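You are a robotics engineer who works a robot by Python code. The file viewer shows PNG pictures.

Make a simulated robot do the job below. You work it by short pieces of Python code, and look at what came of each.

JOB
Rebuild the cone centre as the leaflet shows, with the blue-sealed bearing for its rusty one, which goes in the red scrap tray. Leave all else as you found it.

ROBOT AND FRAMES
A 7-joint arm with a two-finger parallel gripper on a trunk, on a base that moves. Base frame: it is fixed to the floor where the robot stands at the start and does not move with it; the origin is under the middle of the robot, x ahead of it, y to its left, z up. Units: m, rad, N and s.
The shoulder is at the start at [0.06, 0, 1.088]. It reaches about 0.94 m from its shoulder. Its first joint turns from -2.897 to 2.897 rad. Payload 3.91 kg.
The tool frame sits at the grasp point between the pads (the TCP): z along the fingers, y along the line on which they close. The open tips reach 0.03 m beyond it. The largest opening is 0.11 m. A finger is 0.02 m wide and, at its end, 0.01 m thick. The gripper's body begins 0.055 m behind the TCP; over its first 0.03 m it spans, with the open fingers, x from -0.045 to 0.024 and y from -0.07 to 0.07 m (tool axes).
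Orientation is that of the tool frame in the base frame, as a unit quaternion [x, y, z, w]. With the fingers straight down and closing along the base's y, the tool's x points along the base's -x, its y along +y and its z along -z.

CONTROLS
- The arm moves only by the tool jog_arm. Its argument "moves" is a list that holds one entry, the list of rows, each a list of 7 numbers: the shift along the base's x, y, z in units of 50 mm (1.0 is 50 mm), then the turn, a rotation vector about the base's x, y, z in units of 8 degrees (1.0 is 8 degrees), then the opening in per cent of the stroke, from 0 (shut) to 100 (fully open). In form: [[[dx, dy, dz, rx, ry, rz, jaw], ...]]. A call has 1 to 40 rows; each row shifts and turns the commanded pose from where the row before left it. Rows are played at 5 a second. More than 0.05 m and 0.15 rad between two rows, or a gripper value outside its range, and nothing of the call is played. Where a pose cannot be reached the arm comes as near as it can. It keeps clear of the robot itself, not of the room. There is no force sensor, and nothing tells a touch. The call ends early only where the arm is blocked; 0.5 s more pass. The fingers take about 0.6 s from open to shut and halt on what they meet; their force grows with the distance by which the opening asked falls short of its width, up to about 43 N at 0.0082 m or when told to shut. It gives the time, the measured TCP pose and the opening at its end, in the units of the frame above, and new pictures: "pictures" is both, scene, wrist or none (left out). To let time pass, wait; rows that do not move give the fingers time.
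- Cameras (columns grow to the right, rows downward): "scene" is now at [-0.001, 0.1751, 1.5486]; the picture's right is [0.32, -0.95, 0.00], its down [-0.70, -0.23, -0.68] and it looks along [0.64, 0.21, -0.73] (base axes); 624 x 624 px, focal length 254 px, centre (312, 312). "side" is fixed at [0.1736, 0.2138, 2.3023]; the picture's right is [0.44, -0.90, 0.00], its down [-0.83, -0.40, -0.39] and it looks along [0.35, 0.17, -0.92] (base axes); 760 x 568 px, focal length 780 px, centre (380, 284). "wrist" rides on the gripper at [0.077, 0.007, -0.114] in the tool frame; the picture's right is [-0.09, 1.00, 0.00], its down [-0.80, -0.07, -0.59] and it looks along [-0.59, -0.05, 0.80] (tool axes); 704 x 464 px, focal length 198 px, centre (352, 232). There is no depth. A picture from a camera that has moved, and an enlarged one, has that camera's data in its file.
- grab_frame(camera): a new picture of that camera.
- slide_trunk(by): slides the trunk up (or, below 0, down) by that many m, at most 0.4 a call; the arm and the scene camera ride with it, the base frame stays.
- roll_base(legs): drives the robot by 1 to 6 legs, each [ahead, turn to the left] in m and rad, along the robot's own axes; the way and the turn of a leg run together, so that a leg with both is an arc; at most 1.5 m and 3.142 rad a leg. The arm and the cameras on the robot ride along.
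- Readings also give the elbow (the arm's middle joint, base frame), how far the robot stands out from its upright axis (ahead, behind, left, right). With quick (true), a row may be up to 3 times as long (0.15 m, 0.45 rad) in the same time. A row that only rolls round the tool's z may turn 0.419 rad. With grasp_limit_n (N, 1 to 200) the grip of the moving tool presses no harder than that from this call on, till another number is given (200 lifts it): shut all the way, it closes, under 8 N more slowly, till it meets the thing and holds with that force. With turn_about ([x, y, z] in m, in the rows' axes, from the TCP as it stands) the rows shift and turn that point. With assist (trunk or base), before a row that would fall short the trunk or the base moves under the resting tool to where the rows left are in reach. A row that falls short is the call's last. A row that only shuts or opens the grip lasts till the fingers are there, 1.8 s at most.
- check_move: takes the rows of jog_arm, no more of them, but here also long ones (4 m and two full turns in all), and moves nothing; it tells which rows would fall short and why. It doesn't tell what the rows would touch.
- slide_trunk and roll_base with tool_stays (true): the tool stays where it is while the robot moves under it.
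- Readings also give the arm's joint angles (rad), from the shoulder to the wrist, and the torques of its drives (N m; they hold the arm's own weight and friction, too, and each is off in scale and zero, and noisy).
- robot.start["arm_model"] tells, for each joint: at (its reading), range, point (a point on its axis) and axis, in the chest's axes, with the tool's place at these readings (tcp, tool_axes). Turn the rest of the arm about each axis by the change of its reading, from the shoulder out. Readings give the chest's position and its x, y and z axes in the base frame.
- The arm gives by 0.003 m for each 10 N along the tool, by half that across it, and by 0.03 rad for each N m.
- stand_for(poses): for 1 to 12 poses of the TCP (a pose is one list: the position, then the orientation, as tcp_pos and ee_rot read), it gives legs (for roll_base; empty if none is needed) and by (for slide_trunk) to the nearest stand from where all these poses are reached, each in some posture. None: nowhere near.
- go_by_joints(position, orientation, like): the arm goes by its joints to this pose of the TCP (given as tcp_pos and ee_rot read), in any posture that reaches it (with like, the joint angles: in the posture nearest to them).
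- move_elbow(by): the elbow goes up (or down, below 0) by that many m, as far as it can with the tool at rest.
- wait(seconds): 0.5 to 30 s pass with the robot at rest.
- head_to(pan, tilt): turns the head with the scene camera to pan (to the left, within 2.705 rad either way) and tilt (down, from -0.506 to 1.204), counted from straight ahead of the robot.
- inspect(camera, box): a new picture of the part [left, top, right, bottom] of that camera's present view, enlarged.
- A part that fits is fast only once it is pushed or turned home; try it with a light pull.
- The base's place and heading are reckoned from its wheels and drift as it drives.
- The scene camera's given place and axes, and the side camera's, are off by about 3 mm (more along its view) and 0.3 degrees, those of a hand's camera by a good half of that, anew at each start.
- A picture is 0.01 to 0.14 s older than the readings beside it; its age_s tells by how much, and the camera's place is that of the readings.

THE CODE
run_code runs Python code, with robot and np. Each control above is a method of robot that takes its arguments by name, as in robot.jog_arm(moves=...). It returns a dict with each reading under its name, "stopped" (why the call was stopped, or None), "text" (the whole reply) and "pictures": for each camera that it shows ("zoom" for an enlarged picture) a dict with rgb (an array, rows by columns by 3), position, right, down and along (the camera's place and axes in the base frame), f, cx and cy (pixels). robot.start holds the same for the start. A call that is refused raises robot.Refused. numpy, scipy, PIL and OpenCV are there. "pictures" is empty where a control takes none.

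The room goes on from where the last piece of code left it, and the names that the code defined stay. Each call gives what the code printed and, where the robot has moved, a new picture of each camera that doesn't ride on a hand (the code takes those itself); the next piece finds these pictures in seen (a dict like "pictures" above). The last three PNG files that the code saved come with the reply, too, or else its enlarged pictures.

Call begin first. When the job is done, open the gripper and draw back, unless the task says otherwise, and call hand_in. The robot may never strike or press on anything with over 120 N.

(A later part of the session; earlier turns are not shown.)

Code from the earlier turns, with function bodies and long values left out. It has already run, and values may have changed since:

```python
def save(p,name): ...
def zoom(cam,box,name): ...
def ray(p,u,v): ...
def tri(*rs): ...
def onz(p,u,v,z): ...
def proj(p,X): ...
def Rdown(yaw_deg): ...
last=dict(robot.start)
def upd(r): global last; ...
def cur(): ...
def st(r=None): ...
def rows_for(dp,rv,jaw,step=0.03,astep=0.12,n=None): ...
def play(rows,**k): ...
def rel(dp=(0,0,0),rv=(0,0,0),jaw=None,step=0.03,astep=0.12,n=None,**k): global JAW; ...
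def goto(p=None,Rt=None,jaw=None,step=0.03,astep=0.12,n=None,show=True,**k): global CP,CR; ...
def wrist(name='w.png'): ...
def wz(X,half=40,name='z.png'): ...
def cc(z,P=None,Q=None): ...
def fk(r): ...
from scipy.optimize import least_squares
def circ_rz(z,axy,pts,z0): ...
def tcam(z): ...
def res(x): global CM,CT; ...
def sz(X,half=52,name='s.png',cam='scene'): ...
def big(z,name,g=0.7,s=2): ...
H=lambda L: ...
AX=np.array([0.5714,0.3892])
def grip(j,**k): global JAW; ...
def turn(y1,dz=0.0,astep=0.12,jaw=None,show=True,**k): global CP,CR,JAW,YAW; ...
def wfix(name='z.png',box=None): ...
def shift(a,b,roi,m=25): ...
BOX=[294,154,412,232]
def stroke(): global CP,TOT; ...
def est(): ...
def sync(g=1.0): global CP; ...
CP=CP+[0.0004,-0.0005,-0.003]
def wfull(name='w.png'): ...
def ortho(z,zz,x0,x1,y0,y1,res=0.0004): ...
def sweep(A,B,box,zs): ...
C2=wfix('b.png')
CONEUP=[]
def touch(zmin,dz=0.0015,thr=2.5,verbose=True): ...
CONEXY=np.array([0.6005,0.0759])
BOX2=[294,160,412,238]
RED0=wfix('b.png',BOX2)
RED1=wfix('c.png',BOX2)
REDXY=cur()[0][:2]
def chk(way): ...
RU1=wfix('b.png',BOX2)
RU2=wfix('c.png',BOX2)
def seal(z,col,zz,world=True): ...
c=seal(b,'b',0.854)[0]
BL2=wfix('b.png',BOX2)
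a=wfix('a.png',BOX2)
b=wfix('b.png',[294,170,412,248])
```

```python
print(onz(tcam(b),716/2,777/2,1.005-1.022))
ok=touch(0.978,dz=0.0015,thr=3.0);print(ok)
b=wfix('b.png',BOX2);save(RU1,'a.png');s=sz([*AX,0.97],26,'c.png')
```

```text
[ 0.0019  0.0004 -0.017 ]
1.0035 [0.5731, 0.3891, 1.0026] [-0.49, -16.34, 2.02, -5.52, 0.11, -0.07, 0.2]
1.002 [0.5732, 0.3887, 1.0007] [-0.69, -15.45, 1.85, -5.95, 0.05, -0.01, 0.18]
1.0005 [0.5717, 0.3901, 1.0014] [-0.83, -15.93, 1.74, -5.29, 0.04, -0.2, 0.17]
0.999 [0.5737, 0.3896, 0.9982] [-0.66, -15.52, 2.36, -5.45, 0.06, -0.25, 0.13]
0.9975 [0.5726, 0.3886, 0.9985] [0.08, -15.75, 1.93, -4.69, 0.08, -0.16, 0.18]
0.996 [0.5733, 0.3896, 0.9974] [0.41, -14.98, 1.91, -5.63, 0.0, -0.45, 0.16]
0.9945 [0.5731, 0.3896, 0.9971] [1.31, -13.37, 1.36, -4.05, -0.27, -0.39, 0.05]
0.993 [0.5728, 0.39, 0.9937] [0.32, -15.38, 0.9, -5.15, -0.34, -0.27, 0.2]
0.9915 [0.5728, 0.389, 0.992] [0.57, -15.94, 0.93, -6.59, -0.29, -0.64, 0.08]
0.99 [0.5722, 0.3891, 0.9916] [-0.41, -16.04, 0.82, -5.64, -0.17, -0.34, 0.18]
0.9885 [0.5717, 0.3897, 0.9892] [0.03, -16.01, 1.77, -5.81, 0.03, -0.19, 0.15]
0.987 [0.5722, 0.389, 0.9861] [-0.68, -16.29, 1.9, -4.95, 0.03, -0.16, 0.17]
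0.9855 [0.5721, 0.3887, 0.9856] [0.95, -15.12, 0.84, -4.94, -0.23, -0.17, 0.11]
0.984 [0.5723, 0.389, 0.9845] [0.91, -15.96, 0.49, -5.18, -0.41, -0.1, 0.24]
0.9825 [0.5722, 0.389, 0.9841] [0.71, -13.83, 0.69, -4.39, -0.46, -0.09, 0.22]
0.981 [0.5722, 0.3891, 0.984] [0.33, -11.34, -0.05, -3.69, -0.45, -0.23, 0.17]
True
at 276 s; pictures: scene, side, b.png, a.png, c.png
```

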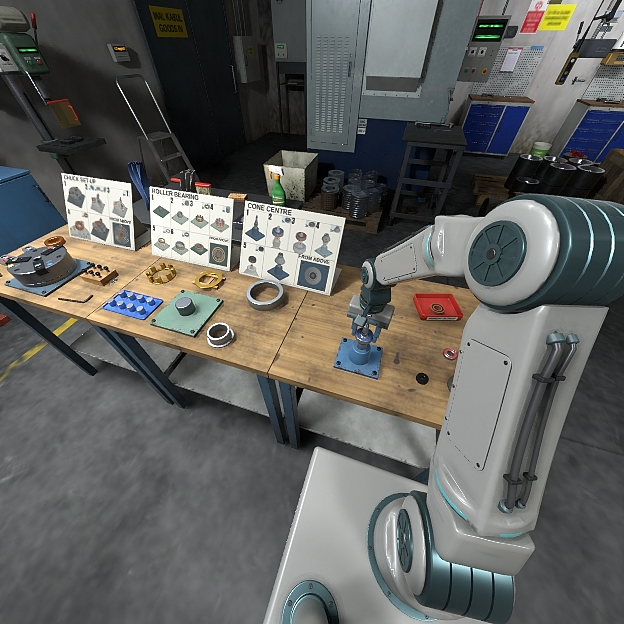

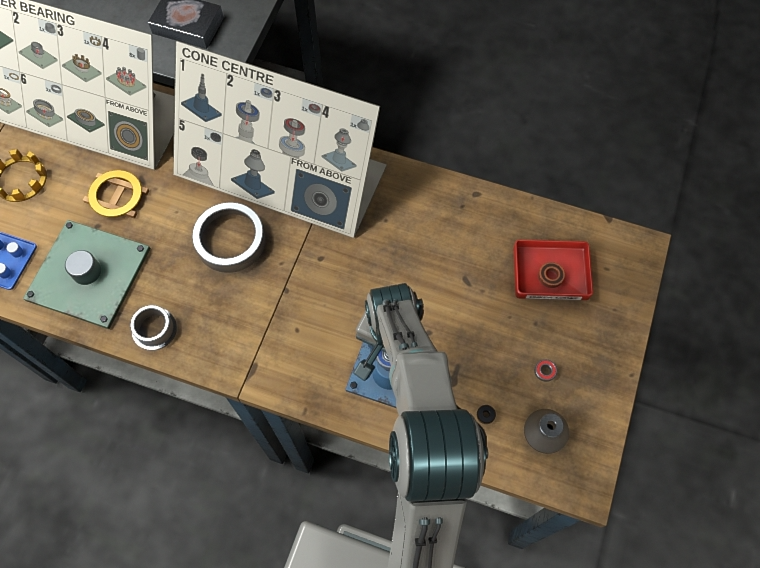

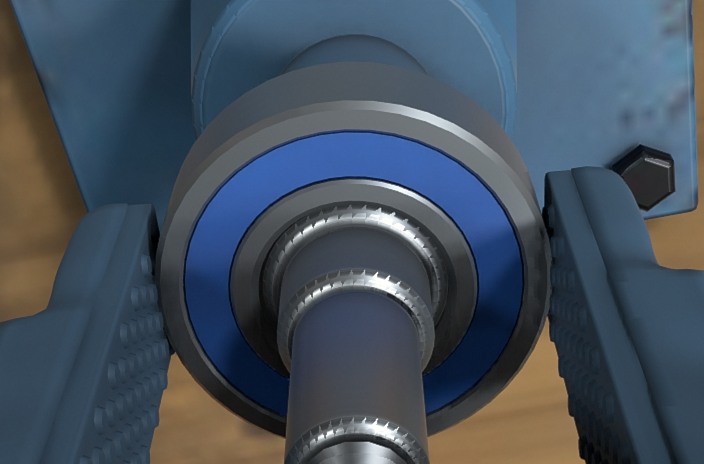

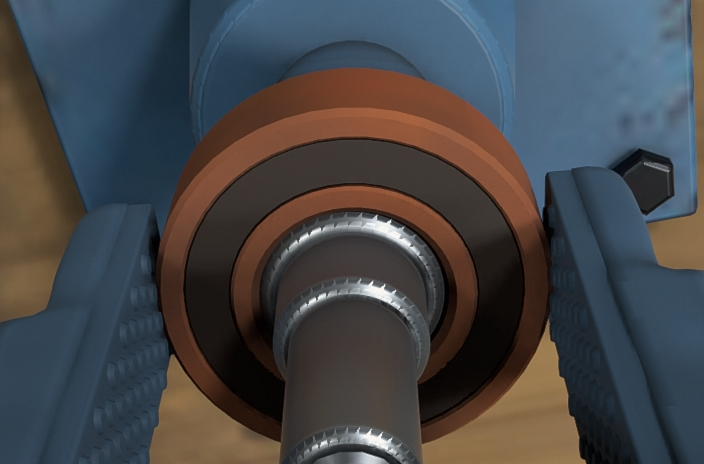

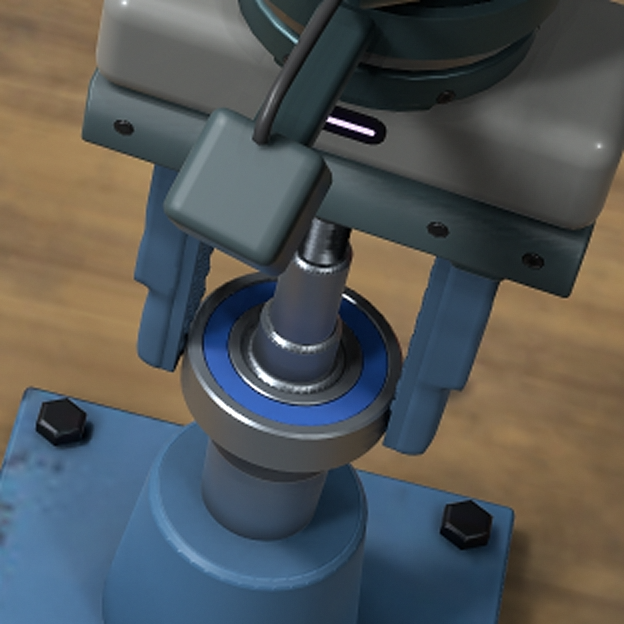

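```python
goto(CP+[0,0,0.002])
grip(66)
goto(CP+[0,0,0.045],step=0.006);sync(0.6)
BLSEAT=wfix('a.png',[294,140,412,218])
goto([*CP[:2],1.075],step=0.01);sync(0.3)
goto([*REDXY,1.075],step=0.025,jaw=58);sync(0.3)
goto([*REDXY,0.91],step=0.02);upd(robot.wait(seconds=1.0));sync(0.3)
b=wfix('b.png',BOX);c=seal(b,'r',0.851)[0];print(c,CP)
```

```text
cmd [0.5724 0.3892 0.983 ] err mm [-0.1 -0.1  1. ] rot err deg [0.   0.11 0.34] open 0.0511 j7 0.644 t 276.0
cmd [0.5724 0.3892 1.028 ] err mm [ 0.7 -0.2 -1.1] rot err deg [0.11 0.   0.34] open 0.0728 j7 0.625 t 278.9
sync mm [ 0.7 -0.4 -0.3]
cmd [0.5728 0.389  1.075 ] err mm [-0.1  0.7  0.4] rot err deg [0.11 0.   0.34] open 0.0728 j7 0.599 t 280.3
sync mm [-0.   1.2  0.8]
cmd [0.7089 0.1217 1.075 ] err mm [ 2.  -2.1  2.1] rot err deg [0.11 0.11 0.34] open 0.0639 j7 -0.019 t 283.4
sync mm [ 2.6 -2.4  1.3]
cmd [0.7089 0.1217 0.91  ] err mm [-0.7  0.1 -0.8] rot err deg [0.   0.   0.34] open 0.0639 j7 0.021 t 285.6
sync mm [-0.8  0.4 -1.2]
[0.7109 0.1201 0.0178] [0.7087 0.1218 0.9096]
at 287 s; pictures: scene, side, a.png, b.png
```

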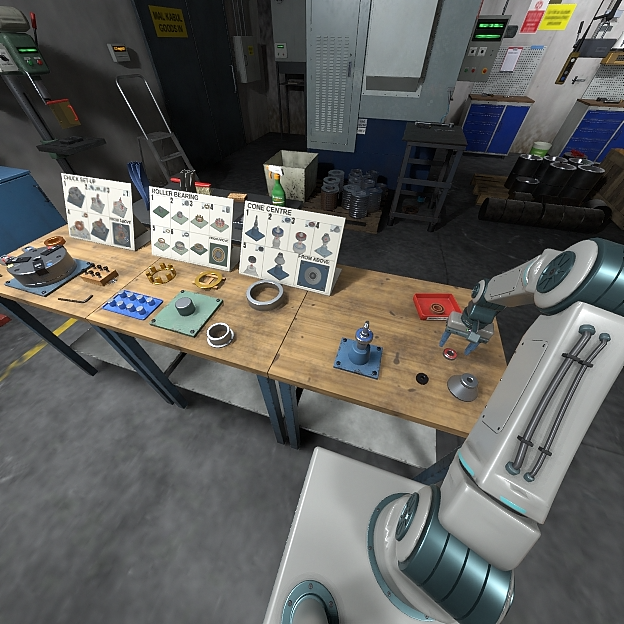

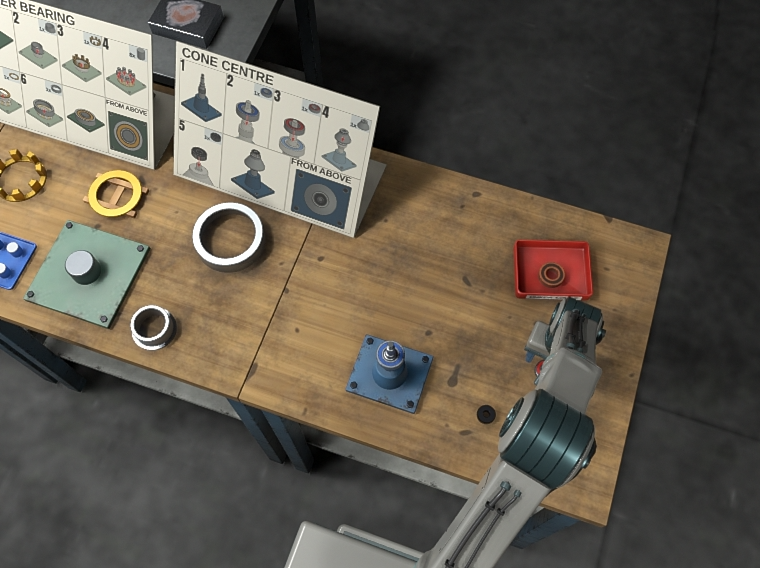

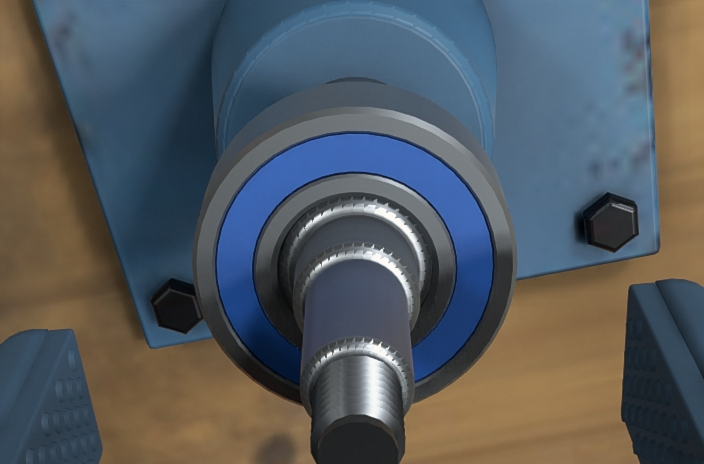

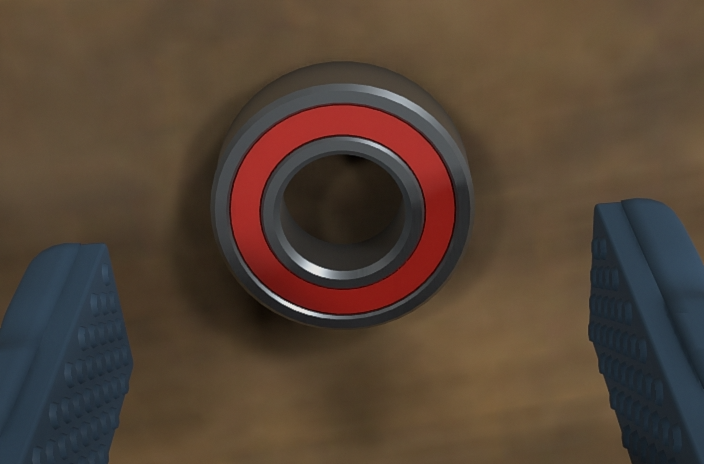

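```python
goto([0.7103,0.1203,0.886],step=0.006);upd(robot.wait(seconds=0.7))
b=wfix('b.png',BOX2);c=seal(b,'r',0.851)[0];print(c,CP)
assert np.linalg.norm(c[:2]-CP[:2])<0.003
goto([c[0],c[1],0.872],step=0.004)
b=wfix('a.png',BOX2);c=seal(b,'r',0.851)[0];print(c,CP)
assert np.linalg.norm(c[:2]-CP[:2])<0.003
grip(0);st()
goto(CP+[0,0,0.03],step=0.005)
RD2=wfix('a.png',BOX2);print(seal(RD2,'r',0.0205,False))
goto([*CP[:2],1.075],step=0.025);sync(0.3)
goto([0.572,0.3892,1.075],step=0.025);sync(0.3)
goto([0.572,0.3892,1.06],step=0.005)
a=wfix('b.png',BOX2)
```

```text
cmd [0.7103 0.1203 0.886 ] err mm [-1.  -0.2 -1.2] rot err deg [0.   0.   0.34] open 0.0639 j7 0.021 t 287.8
[0.7111 0.1207 0.0177] [0.7103 0.1203 0.886 ]
cmd [0.7111 0.1207 0.872 ] err mm [0.4 0.3 0.2] rot err deg [0.   0.11 0.34] open 0.0639 j7 0.024 t 289.5
[0.7102 0.1204 0.0177] [0.7111 0.1207 0.872 ]
t 290.5 p [0.7113 0.121  0.8723] eul [0.   0.   0.34] open 0.0408 q [0.309, 0.794, 0.141, 1.684, -0.161, 0.675, 0.024] tau [-0.94, -20.8, 1.6, -4.37, 0.01, -0.03, 0.19] chest [0.1105, 0.1641, 1.0878]
cmd [0.7111 0.1207 0.902 ] err mm [0.1 0.5 1. ] rot err deg [0.11 0.   0.34] open 0.0408 j7 0.017 t 292.2
(array([0.0012, 0.    , 0.0175]), np.float64(4.680414396275069e-05))
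cmd [0.7111 0.1207 1.075 ] err mm [0.8 1.8 0.3] rot err deg [0.11 0.11 0.34] open 0.0408 j7 -0.014 t 294.1
sync mm [0.5 1.4 0.2]
cmd [0.572  0.3892 1.075 ] err mm [-2.6 -1.4  0.5] rot err deg [0.   0.   0.34] open 0.0408 j7 0.595 t 297.2
sync mm [-1.7 -1.2  0.4]
cmd [0.572  0.3892 1.06  ] err mm [ 0.5  0.7 -0.1] rot err deg [0.   0.   0.34] open 0.0408 j7 0.602 t 298.4
at 298 s; pictures: scene, side, a.png, b.png
```

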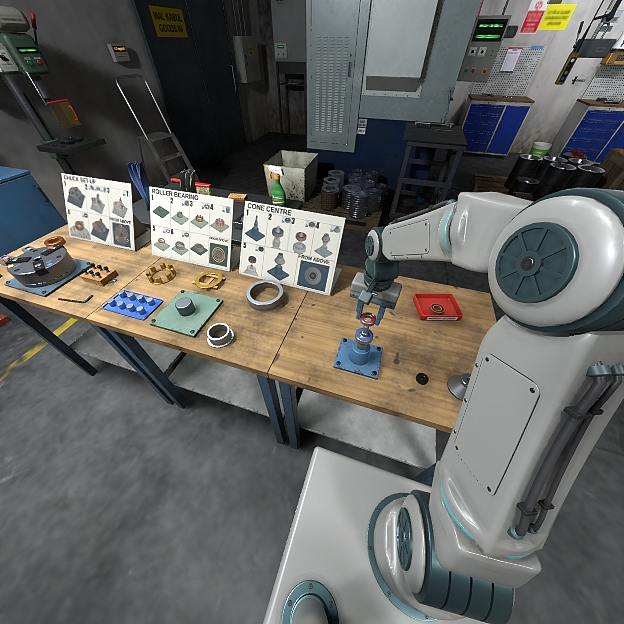

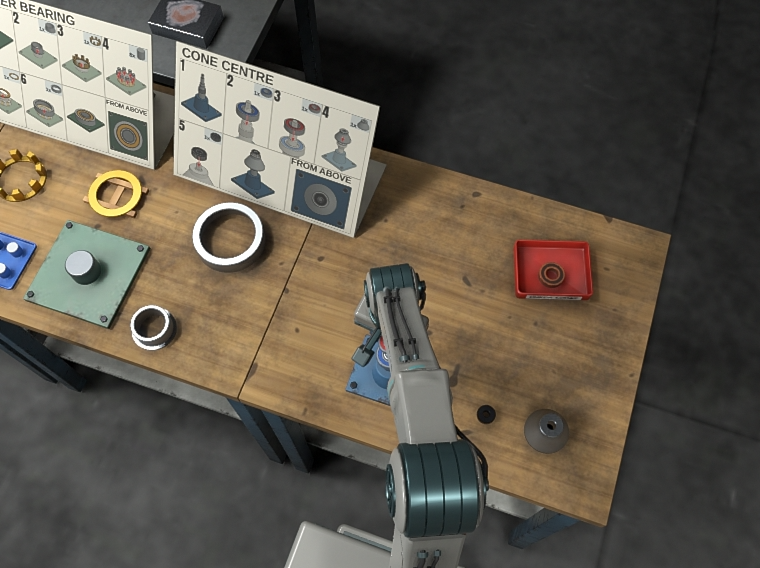

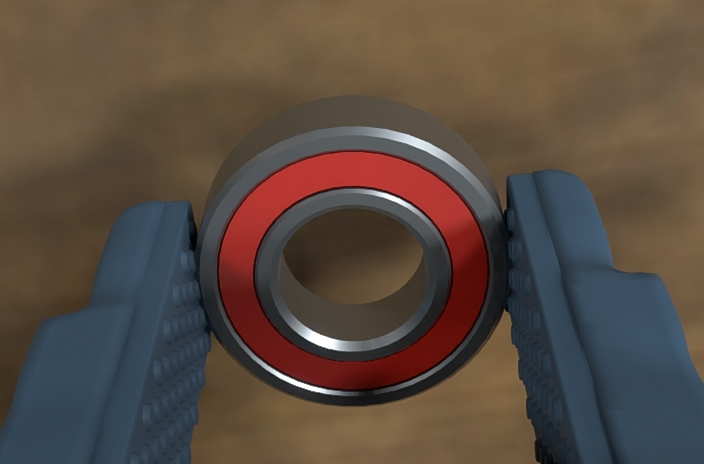

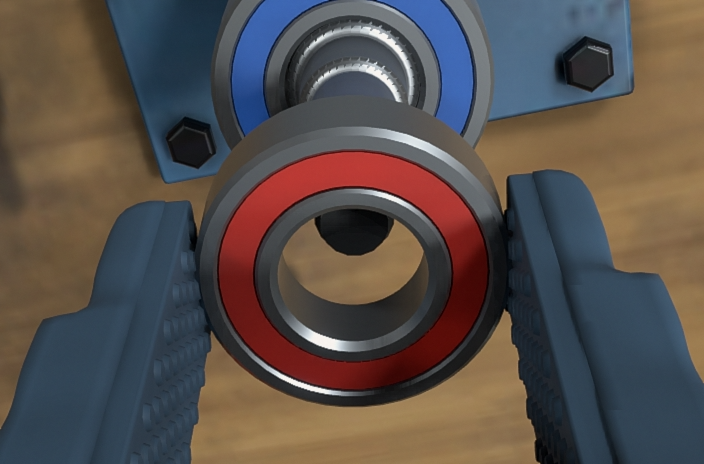

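```python
goto([0.5724,0.3892,1.0425],step=0.004)
b=wfix('a.png',BOX2);big(b,'a.png',0.7)
```

```text
cmd [0.5724 0.3892 1.0425] err mm [-0.1 -0.5  0.4] rot err deg [0.11 0.   0.34] open 0.0408 j7 0.609 t 299.8
at 300 s; pictures: scene, side, a.png
```

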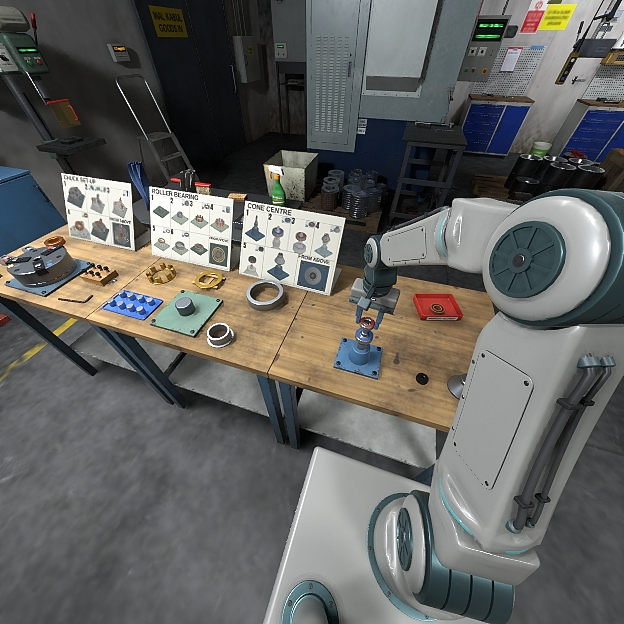

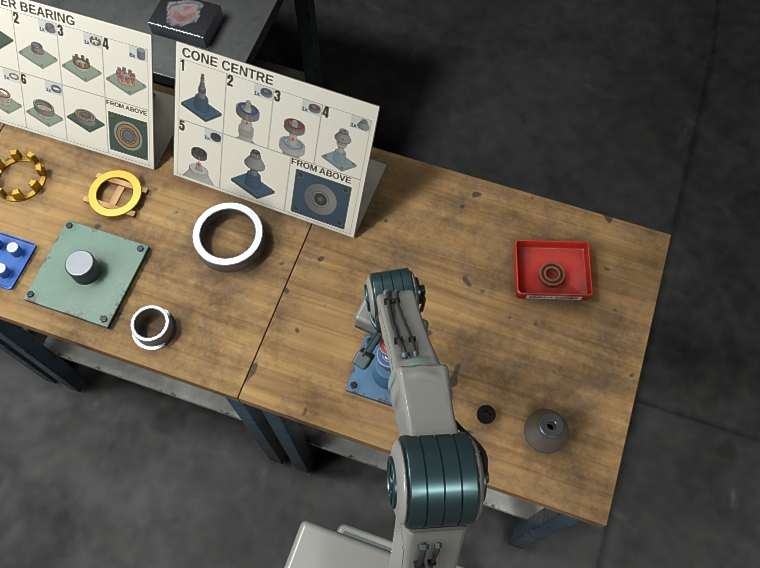

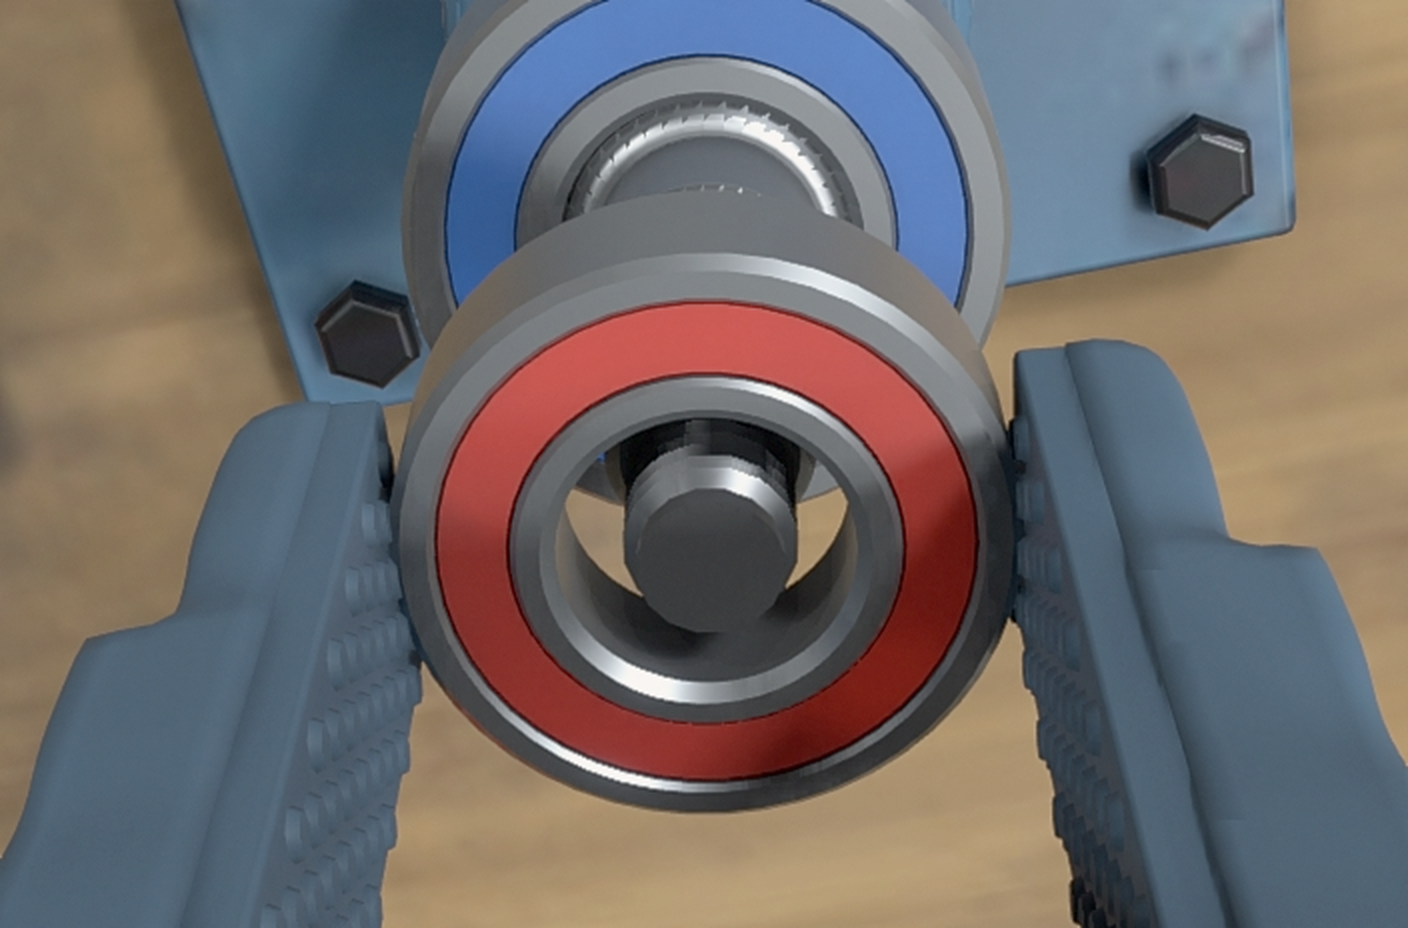

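```python
print(onz(tcam(b),711/2,560/2,0.0205))
goto([0.5724,0.3894,1.015],step=0.003);print(last['joint torques'])
ok=touch(0.9925,dz=0.0015,thr=3.0);print(ok)
b=wfix('b.png',BOX2);save(RED0,'a.png');s=sz([*AX,0.98],26,'c.png')
```

```text
[0.0009 0.0003 0.0205]
cmd [0.5724 0.3894 1.015 ] err mm [ 0.3 -0.9 -0.4] rot err deg [0.   0.   0.34] open 0.0408 j7 0.627 t 302.1
[-0.32, -15.55, 2.12, -5.48, 0.04, -0.16, 0.16]
1.0135 [0.5706, 0.3899, 1.0135] [-0.98, -15.65, 1.94, -5.45, 0.06, -0.09, 0.16]
1.012 [0.573, 0.3884, 1.0107] [-0.85, -15.42, 2.34, -5.63, 0.12, -0.16, 0.19]
1.0105 [0.5724, 0.3891, 1.0111] [-0.83, -15.45, 2.34, -5.05, 0.07, -0.16, 0.22]
1.009 [0.5723, 0.3888, 1.0089] [-0.53, -15.36, 1.48, -5.08, 0.19, -0.18, 0.14]
1.0075 [0.5723, 0.39, 1.0065] [-0.87, -15.02, 2.12, -4.88, 0.1, -0.33, 0.21]
1.006 [0.573, 0.3912, 1.0054] [-0.24, -15.04, 1.98, -4.93, 0.14, -0.2, 0.19]
1.0045 [0.5731, 0.39, 1.0047] [-0.69, -15.84, 1.69, -5.77, 0.22, -0.24, 0.09]
1.003 [0.5737, 0.3896, 1.0026] [0.46, -15.81, 1.69, -5.47, 0.07, -0.19, 0.13]
1.0015 [0.5735, 0.3889, 1.0011] [-0.69, -15.21, 1.65, -5.37, 0.1, -0.26, 0.2]
1.0 [0.5728, 0.3888, 1.0004] [-0.68, -15.91, 1.76, -4.96, 0.03, 0.12, 0.23]
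0.9985 [0.5728, 0.3889, 1.0] [-1.32, -14.13, 1.78, -4.7, -0.03, -0.41, 0.22]
0.997 [0.5727, 0.389, 1.0] [-0.59, -12.56, 1.76, -4.1, -0.16, -0.21, 0.13]
True
at 308 s; pictures: scene, side, b.png, a.png, c.png
```

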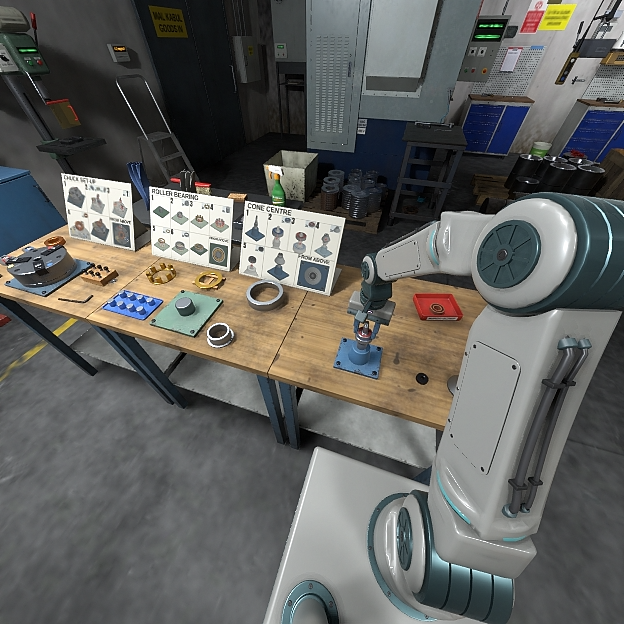

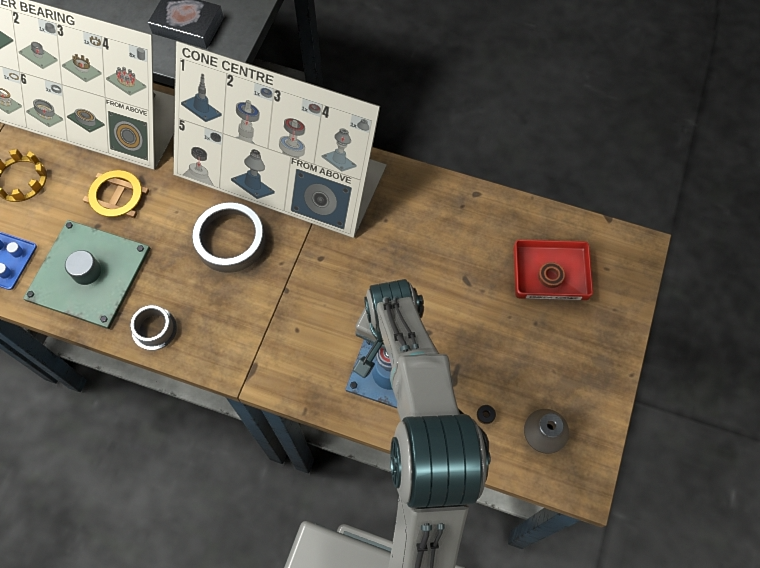

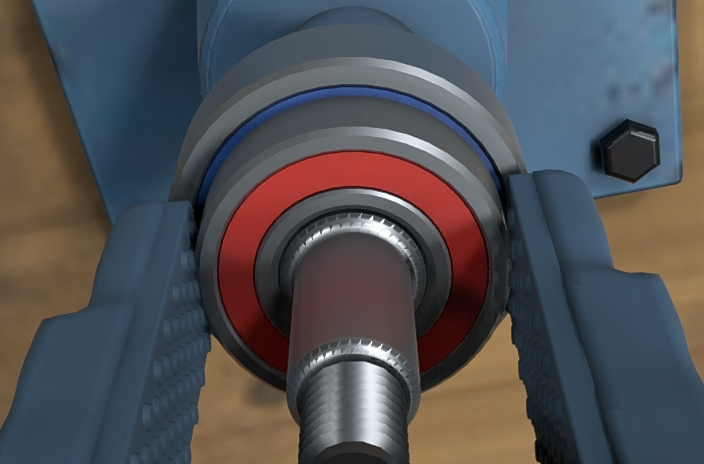

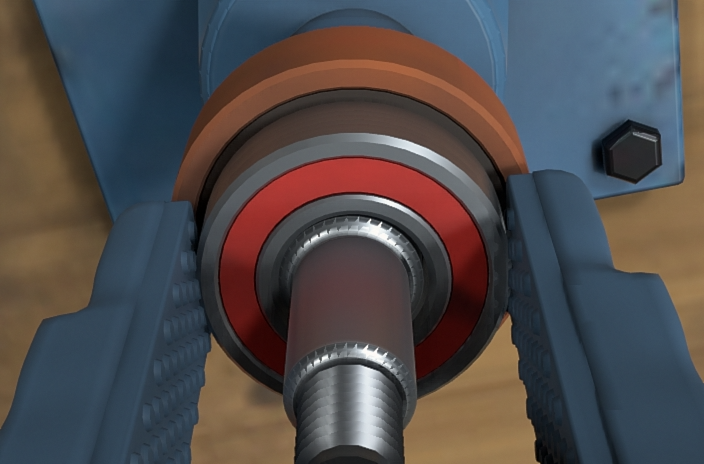

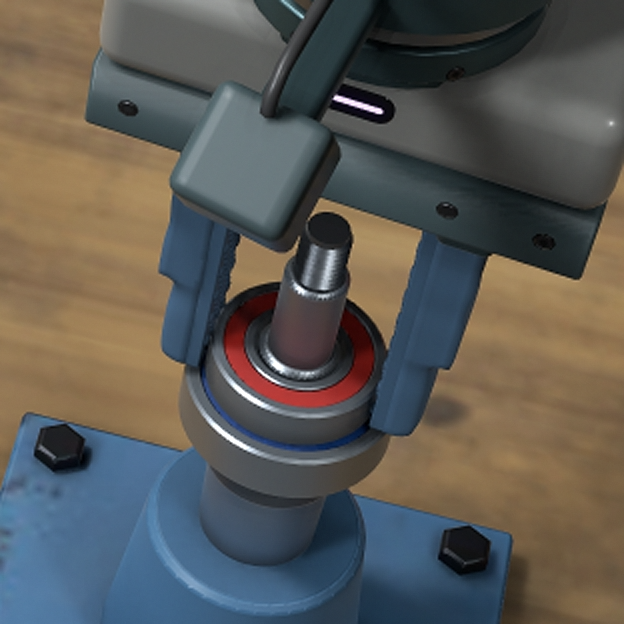

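```python
goto(CP+[0,0,0.002])
grip(58)
goto([*CP[:2],1.03],step=0.006);sync(0.6)
RDSEAT=wfix('a.png',[294,140,412,218])
goto([*CP[:2],1.075],step=0.01);sync(0.3)
goto([*CONEXY,1.075],step=0.025,jaw=60);sync(0.3)
goto([*CONEXY,0.945],step=0.02);upd(robot.wait(seconds=1.0));sync(0.3)
CN1=wfix('b.png',BOX);big(CN1,'b.png',0.7)
```

```text
cmd [0.5724 0.3894 0.999 ] err mm [ 0.3 -0.3  1. ] rot err deg [0.11 0.   0.34] open 0.0408 j7 0.653 t 308.2
cmd [0.5724 0.3894 1.03  ] err mm [ 0.4 -0.6 -0.6] rot err deg [0.11 0.   0.11] open 0.0638 j7 0.63 t 310.6
sync mm [ 0.2 -1.2 -1. ]
cmd [0.5725 0.3887 1.075 ] err mm [-0.2  1.3  0.9] rot err deg [0.11 0.   0.11] open 0.0638 j7 0.604 t 312.1
sync mm [0.5 0.3 0.7]
cmd [0.6005 0.0759 1.075 ] err mm [-1.3 -3.1  0.5] rot err deg [0.11 0.11 0.23] open 0.0658 j7 -0.202 t 315.1
sync mm [-0.4 -3.2  1. ]
cmd [0.6005 0.0759 0.945 ] err mm [ 0.4  1.2 -2. ] rot err deg [0.   0.11 0.23] open 0.0658 j7 -0.145 t 316.8
sync mm [-0.6 -0.4  0.5]
at 318 s; pictures: scene, side, a.png, b.png
```

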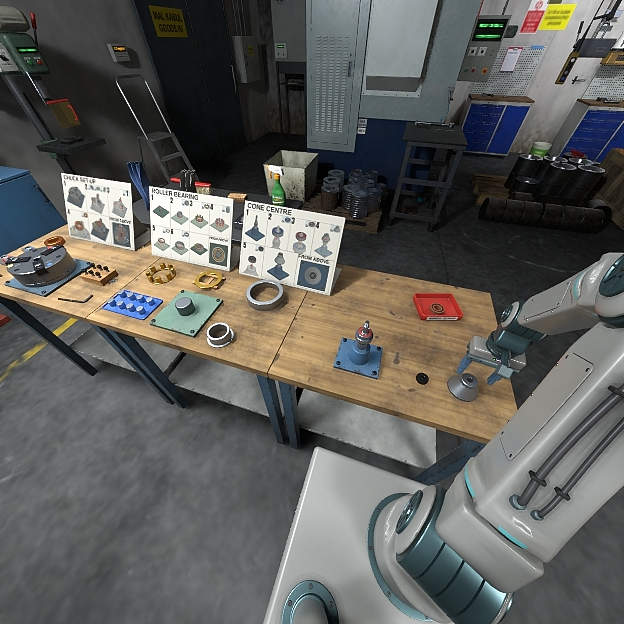

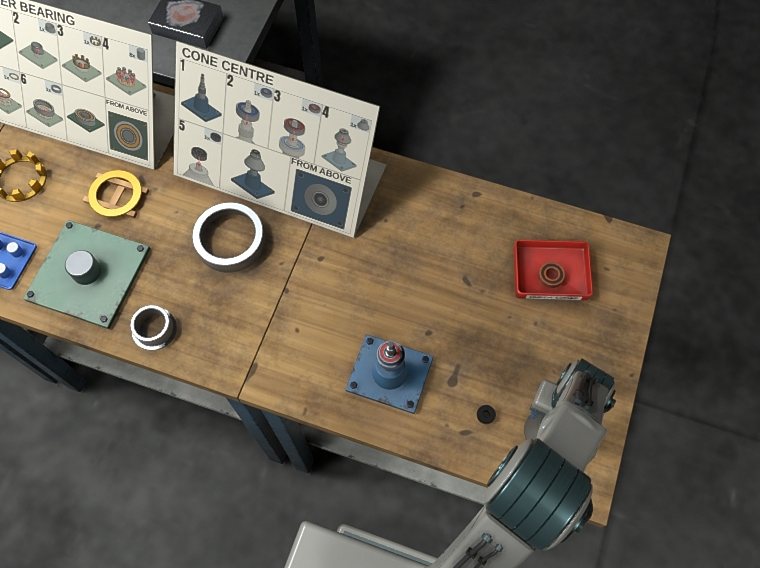

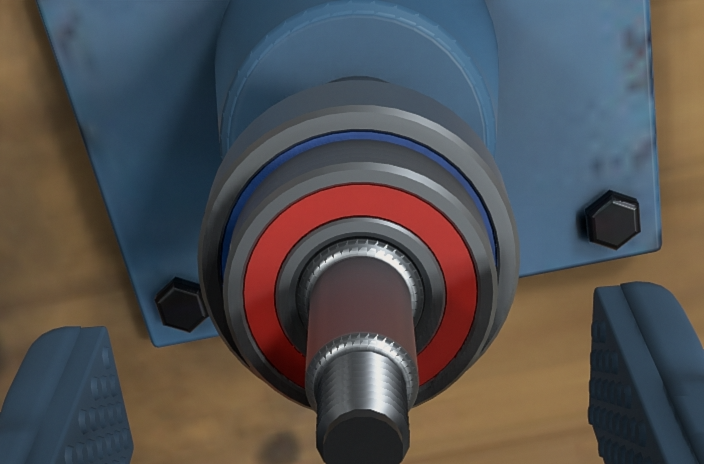

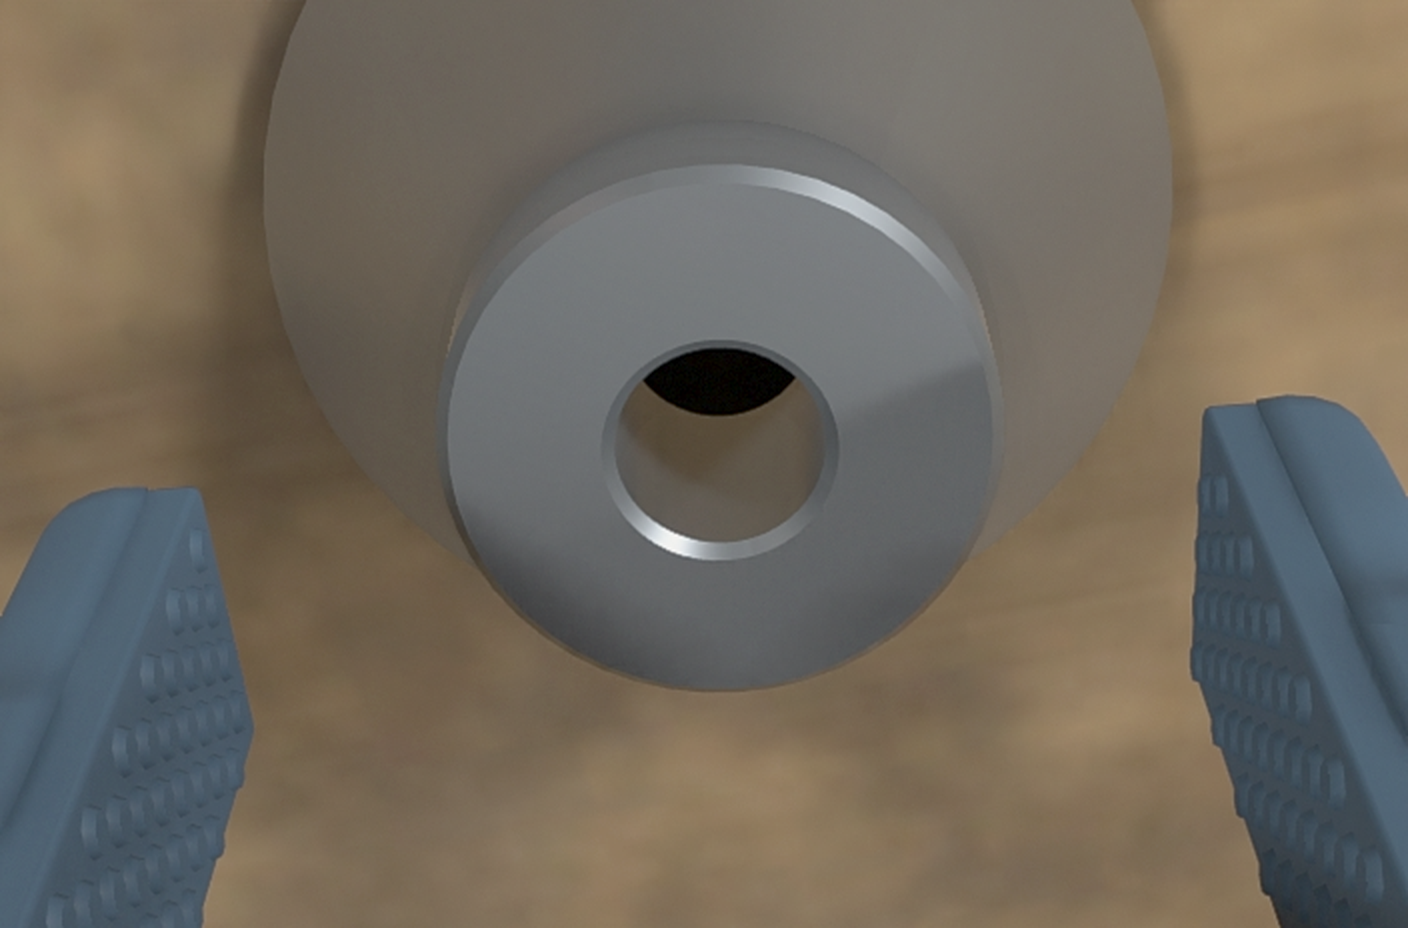

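```python
def circ_xy(cam,pts,zz):
    P=np.array([onz(cam,u,v,zz)[:2] for u,v in pts])
    return least_squares(lambda x:np.linalg.norm(P-x[:2],axis=1)-x[2],[*P.mean(0),0.01]).x
c=circ_xy(cc(CN1),H([(720,339),(602,450),(839,447),(720,560)]),0.895);print(c,CP)
print('ref in hand',circ_xy(tcam(CONEUP[-1]),[(353,262),(285,323),(422,321),(353,383)],0.0195))
goto([c[0],c[1],0.9148],step=0.004)
CN2=wfix('a.png',BOX);print(shift(CONEUP[-1],CN2,(270,150,440,400)))
```

```text
[0.6007 0.0769 0.009 ] [0.6003 0.0758 0.9451]
ref in hand [ 0.0001 -0.      0.0089]
cmd [0.6007 0.0769 0.9148] err mm [-1.5  0.9 -1.7] rot err deg [0.   0.11 0.23] open 0.0658 j7 -0.131 t 319.8
(-6, 2, 0.71)
at 320 s; pictures: scene, side, a.png
```

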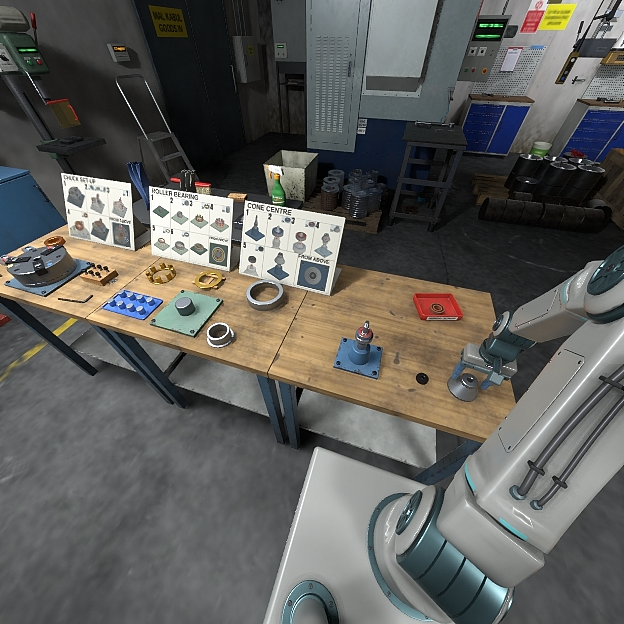

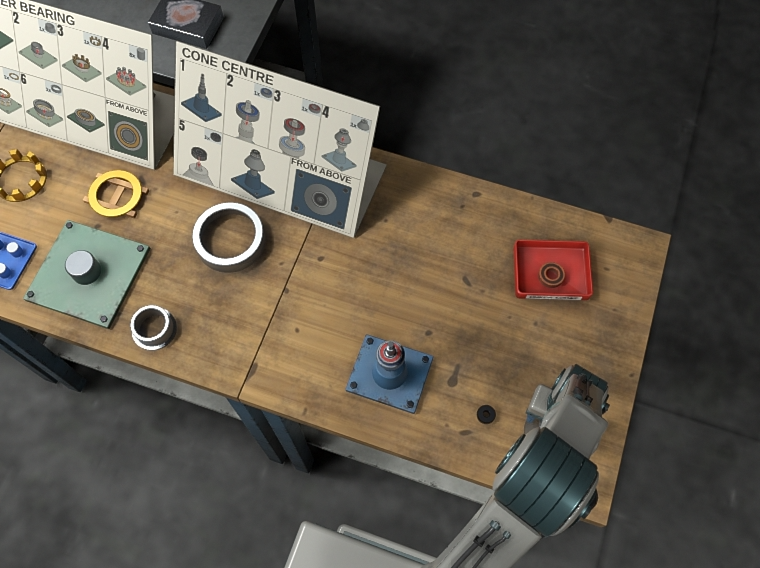

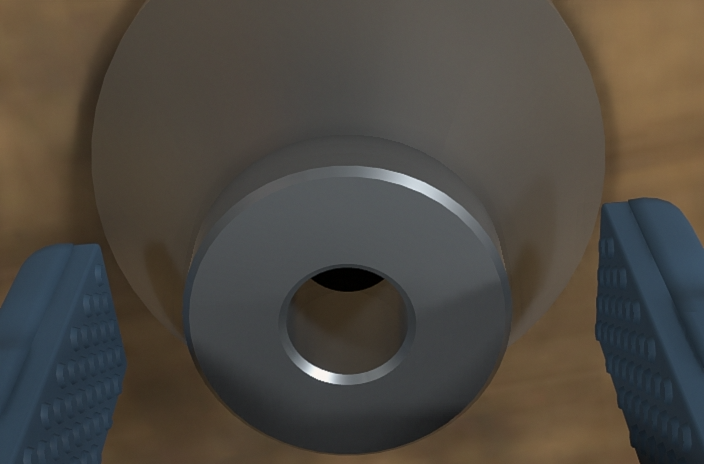

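```python
goto(CP+[0,-0.0008,0.0003])
grip(0);st()
goto(CP+[0,0,0.03],step=0.005)
CN3=wfix('a.png',BOX);print('in hand',shift(CONEUP[-1],CN3,(270,150,440,400)),shift(CONEUP[-1],CN3,(290,140,420,200)))
goto([*CP[:2],1.125],step=0.02)
goto([0.5714,0.3895,1.125],step=0.02)
goto([0.5714,0.3895,1.10],step=0.004)
a=wfix('a.png',BOX);save(CONEUP[-2],'b.png')
print('in hand',shift(CONEUP[-2],a,(270,150,440,400)))
s=sz([*AX,1.02],35,'c.png')
```

```text
cmd [0.6007 0.0761 0.9151] err mm [-1.1 -0.1  0.2] rot err deg [0.   0.   0.23] open 0.0658 j7 -0.133 t 320.3
t 321.3 p [0.5998 0.076  0.9153] eul [0.   0.   0.23] open 0.0435 q [0.419, 0.527, 0.105, 2.059, -0.098, 0.56, -0.134] tau [0.47, -16.93, 1.59, -4.2, 0.27, 0.02, -0.03] chest [0.1113, 0.1636, 1.0872]
cmd [0.6007 0.0761 0.9451] err mm [-0.9  0.5  0.8] rot err deg [0.11 0.11 0.23] open 0.0435 j7 -0.147 t 323.1
in hand (-1, -4, 0.81) (-2, -4, 0.98)
cmd [0.6007 0.0761 1.125 ] err mm [-0.   0.9 -0.2] rot err deg [0.11 0.11 0.23] open 0.0435 j7 -0.197 t 325.4
cmd [0.5714 0.3895 1.125 ] err mm [0.4 0.  1.3] rot err deg [0.   0.11 0.11] open 0.0435 j7 0.583 t 329.8
cmd [0.5714 0.3895 1.1   ] err mm [-0.3 -0.4 -0.8] rot err deg [0.11 0.11 0.11] open 0.0435 j7 0.593 t 331.7
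in hand (1, -3, 0.99)
at 332 s; pictures: scene, side, a.png, b.png, c.png
```

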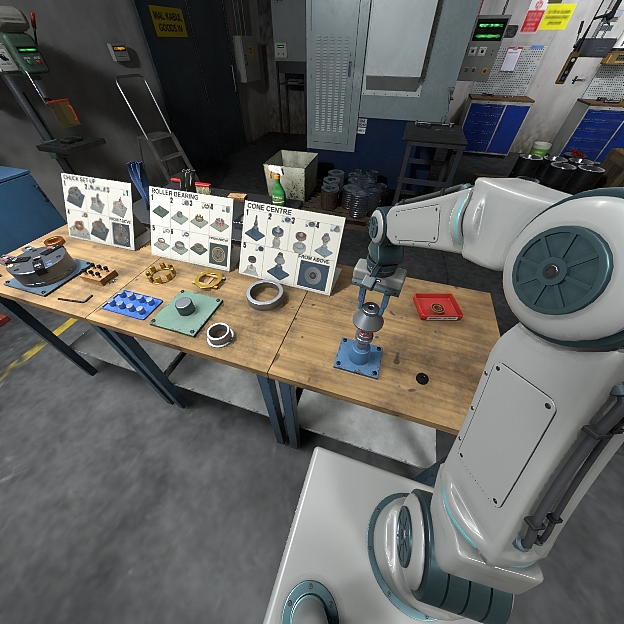

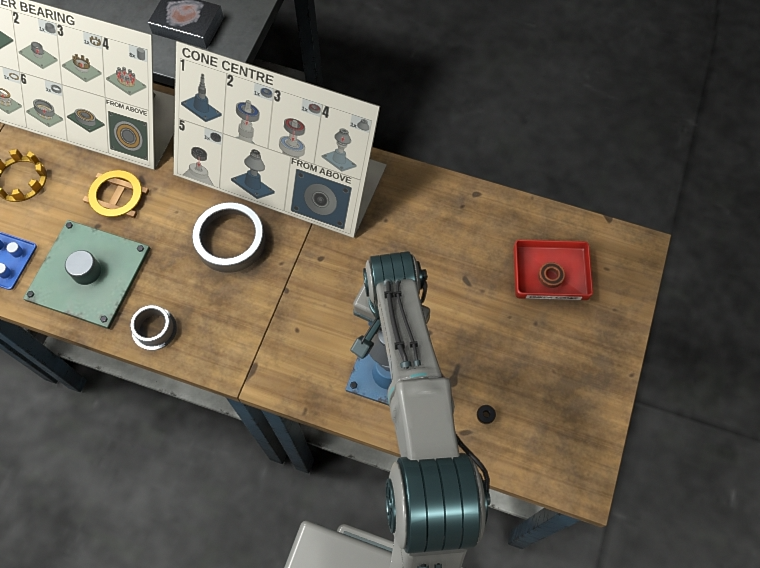

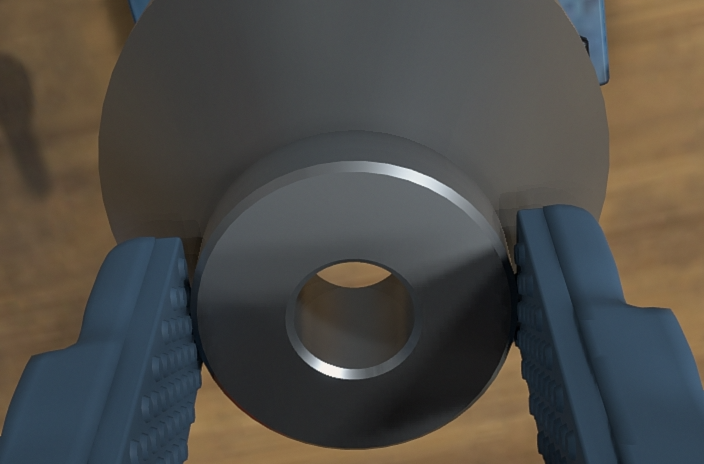

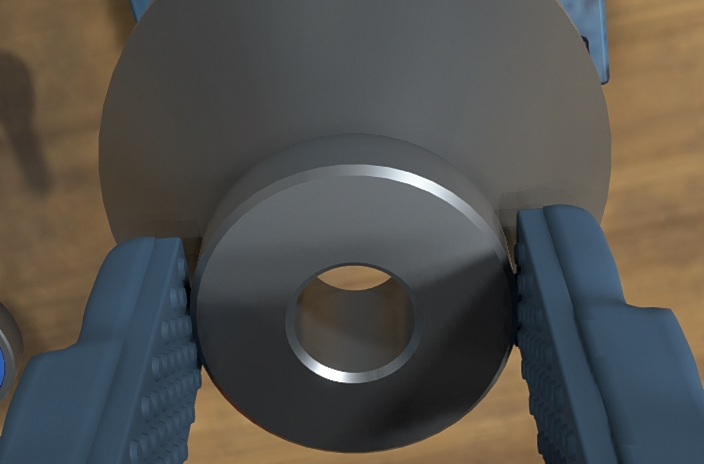

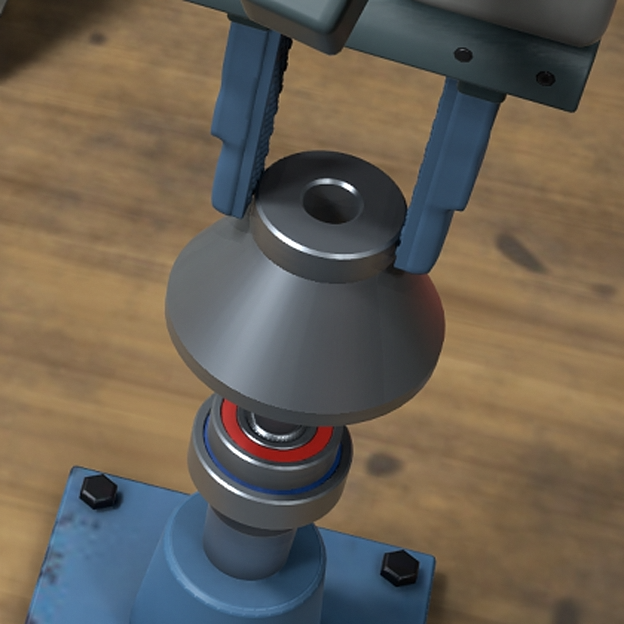

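```python
goto([0.5719,0.3896,1.075],step=0.003);print(last['joint torques'])
a=wfix('a.png',BOX);print('plate',shift(CONEUP[3],a,(590,40,640,125),12))
goto([0.5719,0.3896,1.064],step=0.003);print(last['joint torques'])
ok=touch(1.018,dz=0.002,thr=4.0);print(ok)
b=wfix('b.png',BOX);save(C2,'a.png');s=sz([*AX,0.98],40,'c.png')
```

```text
cmd [0.5719 0.3896 1.075 ] err mm [ 0.6  0.4 -0.7] rot err deg [0.   0.11 0.11] open 0.0435 j7 0.606 t 334.0
[-0.21, -18.51, 2.23, -8.42, 0.18, -0.22, 0.21]
plate (-3, -2, 0.95)
cmd [0.5719 0.3896 1.064 ] err mm [ 0.3  0.5 -0.8] rot err deg [0.11 0.11 0.11] open 0.0435 j7 0.613 t 335.0
[-0.64, -18.49, 1.88, -8.66, 0.08, -0.17, 0.18]
1.062 [0.5717, 0.3898, 1.0633] [-0.61, -18.2, 1.88, -8.3, 0.08, -0.17, 0.2]
1.06 [0.572, 0.39, 1.0596] [-0.57, -18.83, 2.4, -8.33, 0.08, -0.26, 0.2]
1.058 [0.5715, 0.3913, 1.0594] [-0.81, -17.58, 2.06, -7.54, 0.05, -0.22, 0.16]
1.056 [0.5725, 0.3897, 1.0556] [-0.62, -18.17, 2.17, -8.22, 0.04, -0.12, 0.16]
1.054 [0.5732, 0.3904, 1.0541] [-1.17, -18.15, 2.35, -8.68, 0.03, -0.05, 0.16]
1.052 [0.5731, 0.3907, 1.053] [-0.81, -18.03, 2.05, -8.34, 0.12, -0.16, 0.14]
1.05 [0.5713, 0.3895, 1.0494] [-0.75, -18.23, 2.38, -9.91, -0.01, -0.89, 0.2]
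1.048 [0.5719, 0.3887, 1.0495] [-0.98, -17.99, 2.11, -9.06, 0.0, -1.18, 0.2]
1.046 [0.5723, 0.3899, 1.0458] [-1.22, -17.88, 2.37, -9.28, -0.01, -1.0, 0.18]
1.044 [0.5709, 0.3899, 1.0448] [-0.62, -18.4, 1.86, -9.29, 0.09, -0.95, 0.18]
1.042 [0.5704, 0.3896, 1.041] [-0.58, -17.69, 2.16, -8.68, 0.01, -0.68, 0.21]
1.04 [0.5723, 0.3891, 1.0398] [-0.43, -18.36, 2.65, -9.32, -0.06, -1.19, 0.12]
1.038 [0.5714, 0.3904, 1.0377] [-0.57, -18.46, 2.38, -10.02, 0.06, -0.92, 0.17]
1.036 [0.5715, 0.3894, 1.037] [0.99, -17.66, 1.68, -8.95, -0.22, -1.23, 0.13]
1.034 [0.5724, 0.3901, 1.0335] [0.87, -18.14, 1.58, -9.12, -0.31, -1.24, 0.13]
1.032 [0.5726, 0.3896, 1.0319] [0.32, -18.62, 1.46, -9.3, -0.43, -1.1, 0.3]
1.03 [0.5718, 0.3896, 1.0293] [-0.79, -18.41, 2.1, -9.48, -0.14, -1.03, 0.18]
1.028 [0.5714, 0.39, 1.0278] [-1.0, -18.39, 2.41, -9.36, -0.09, -1.12, 0.25]
1.026 [0.5723, 0.389, 1.0272] [-0.93, -18.43, 1.95, -8.56, -0.11, -1.24, 0.24]
1.024 [0.5722, 0.389, 1.0271] [-0.62, -15.22, 1.98, -7.87, 0.0, -1.37, 0.2]
True
at 346 s; pictures: scene, side, b.png, a.png, c.png
```

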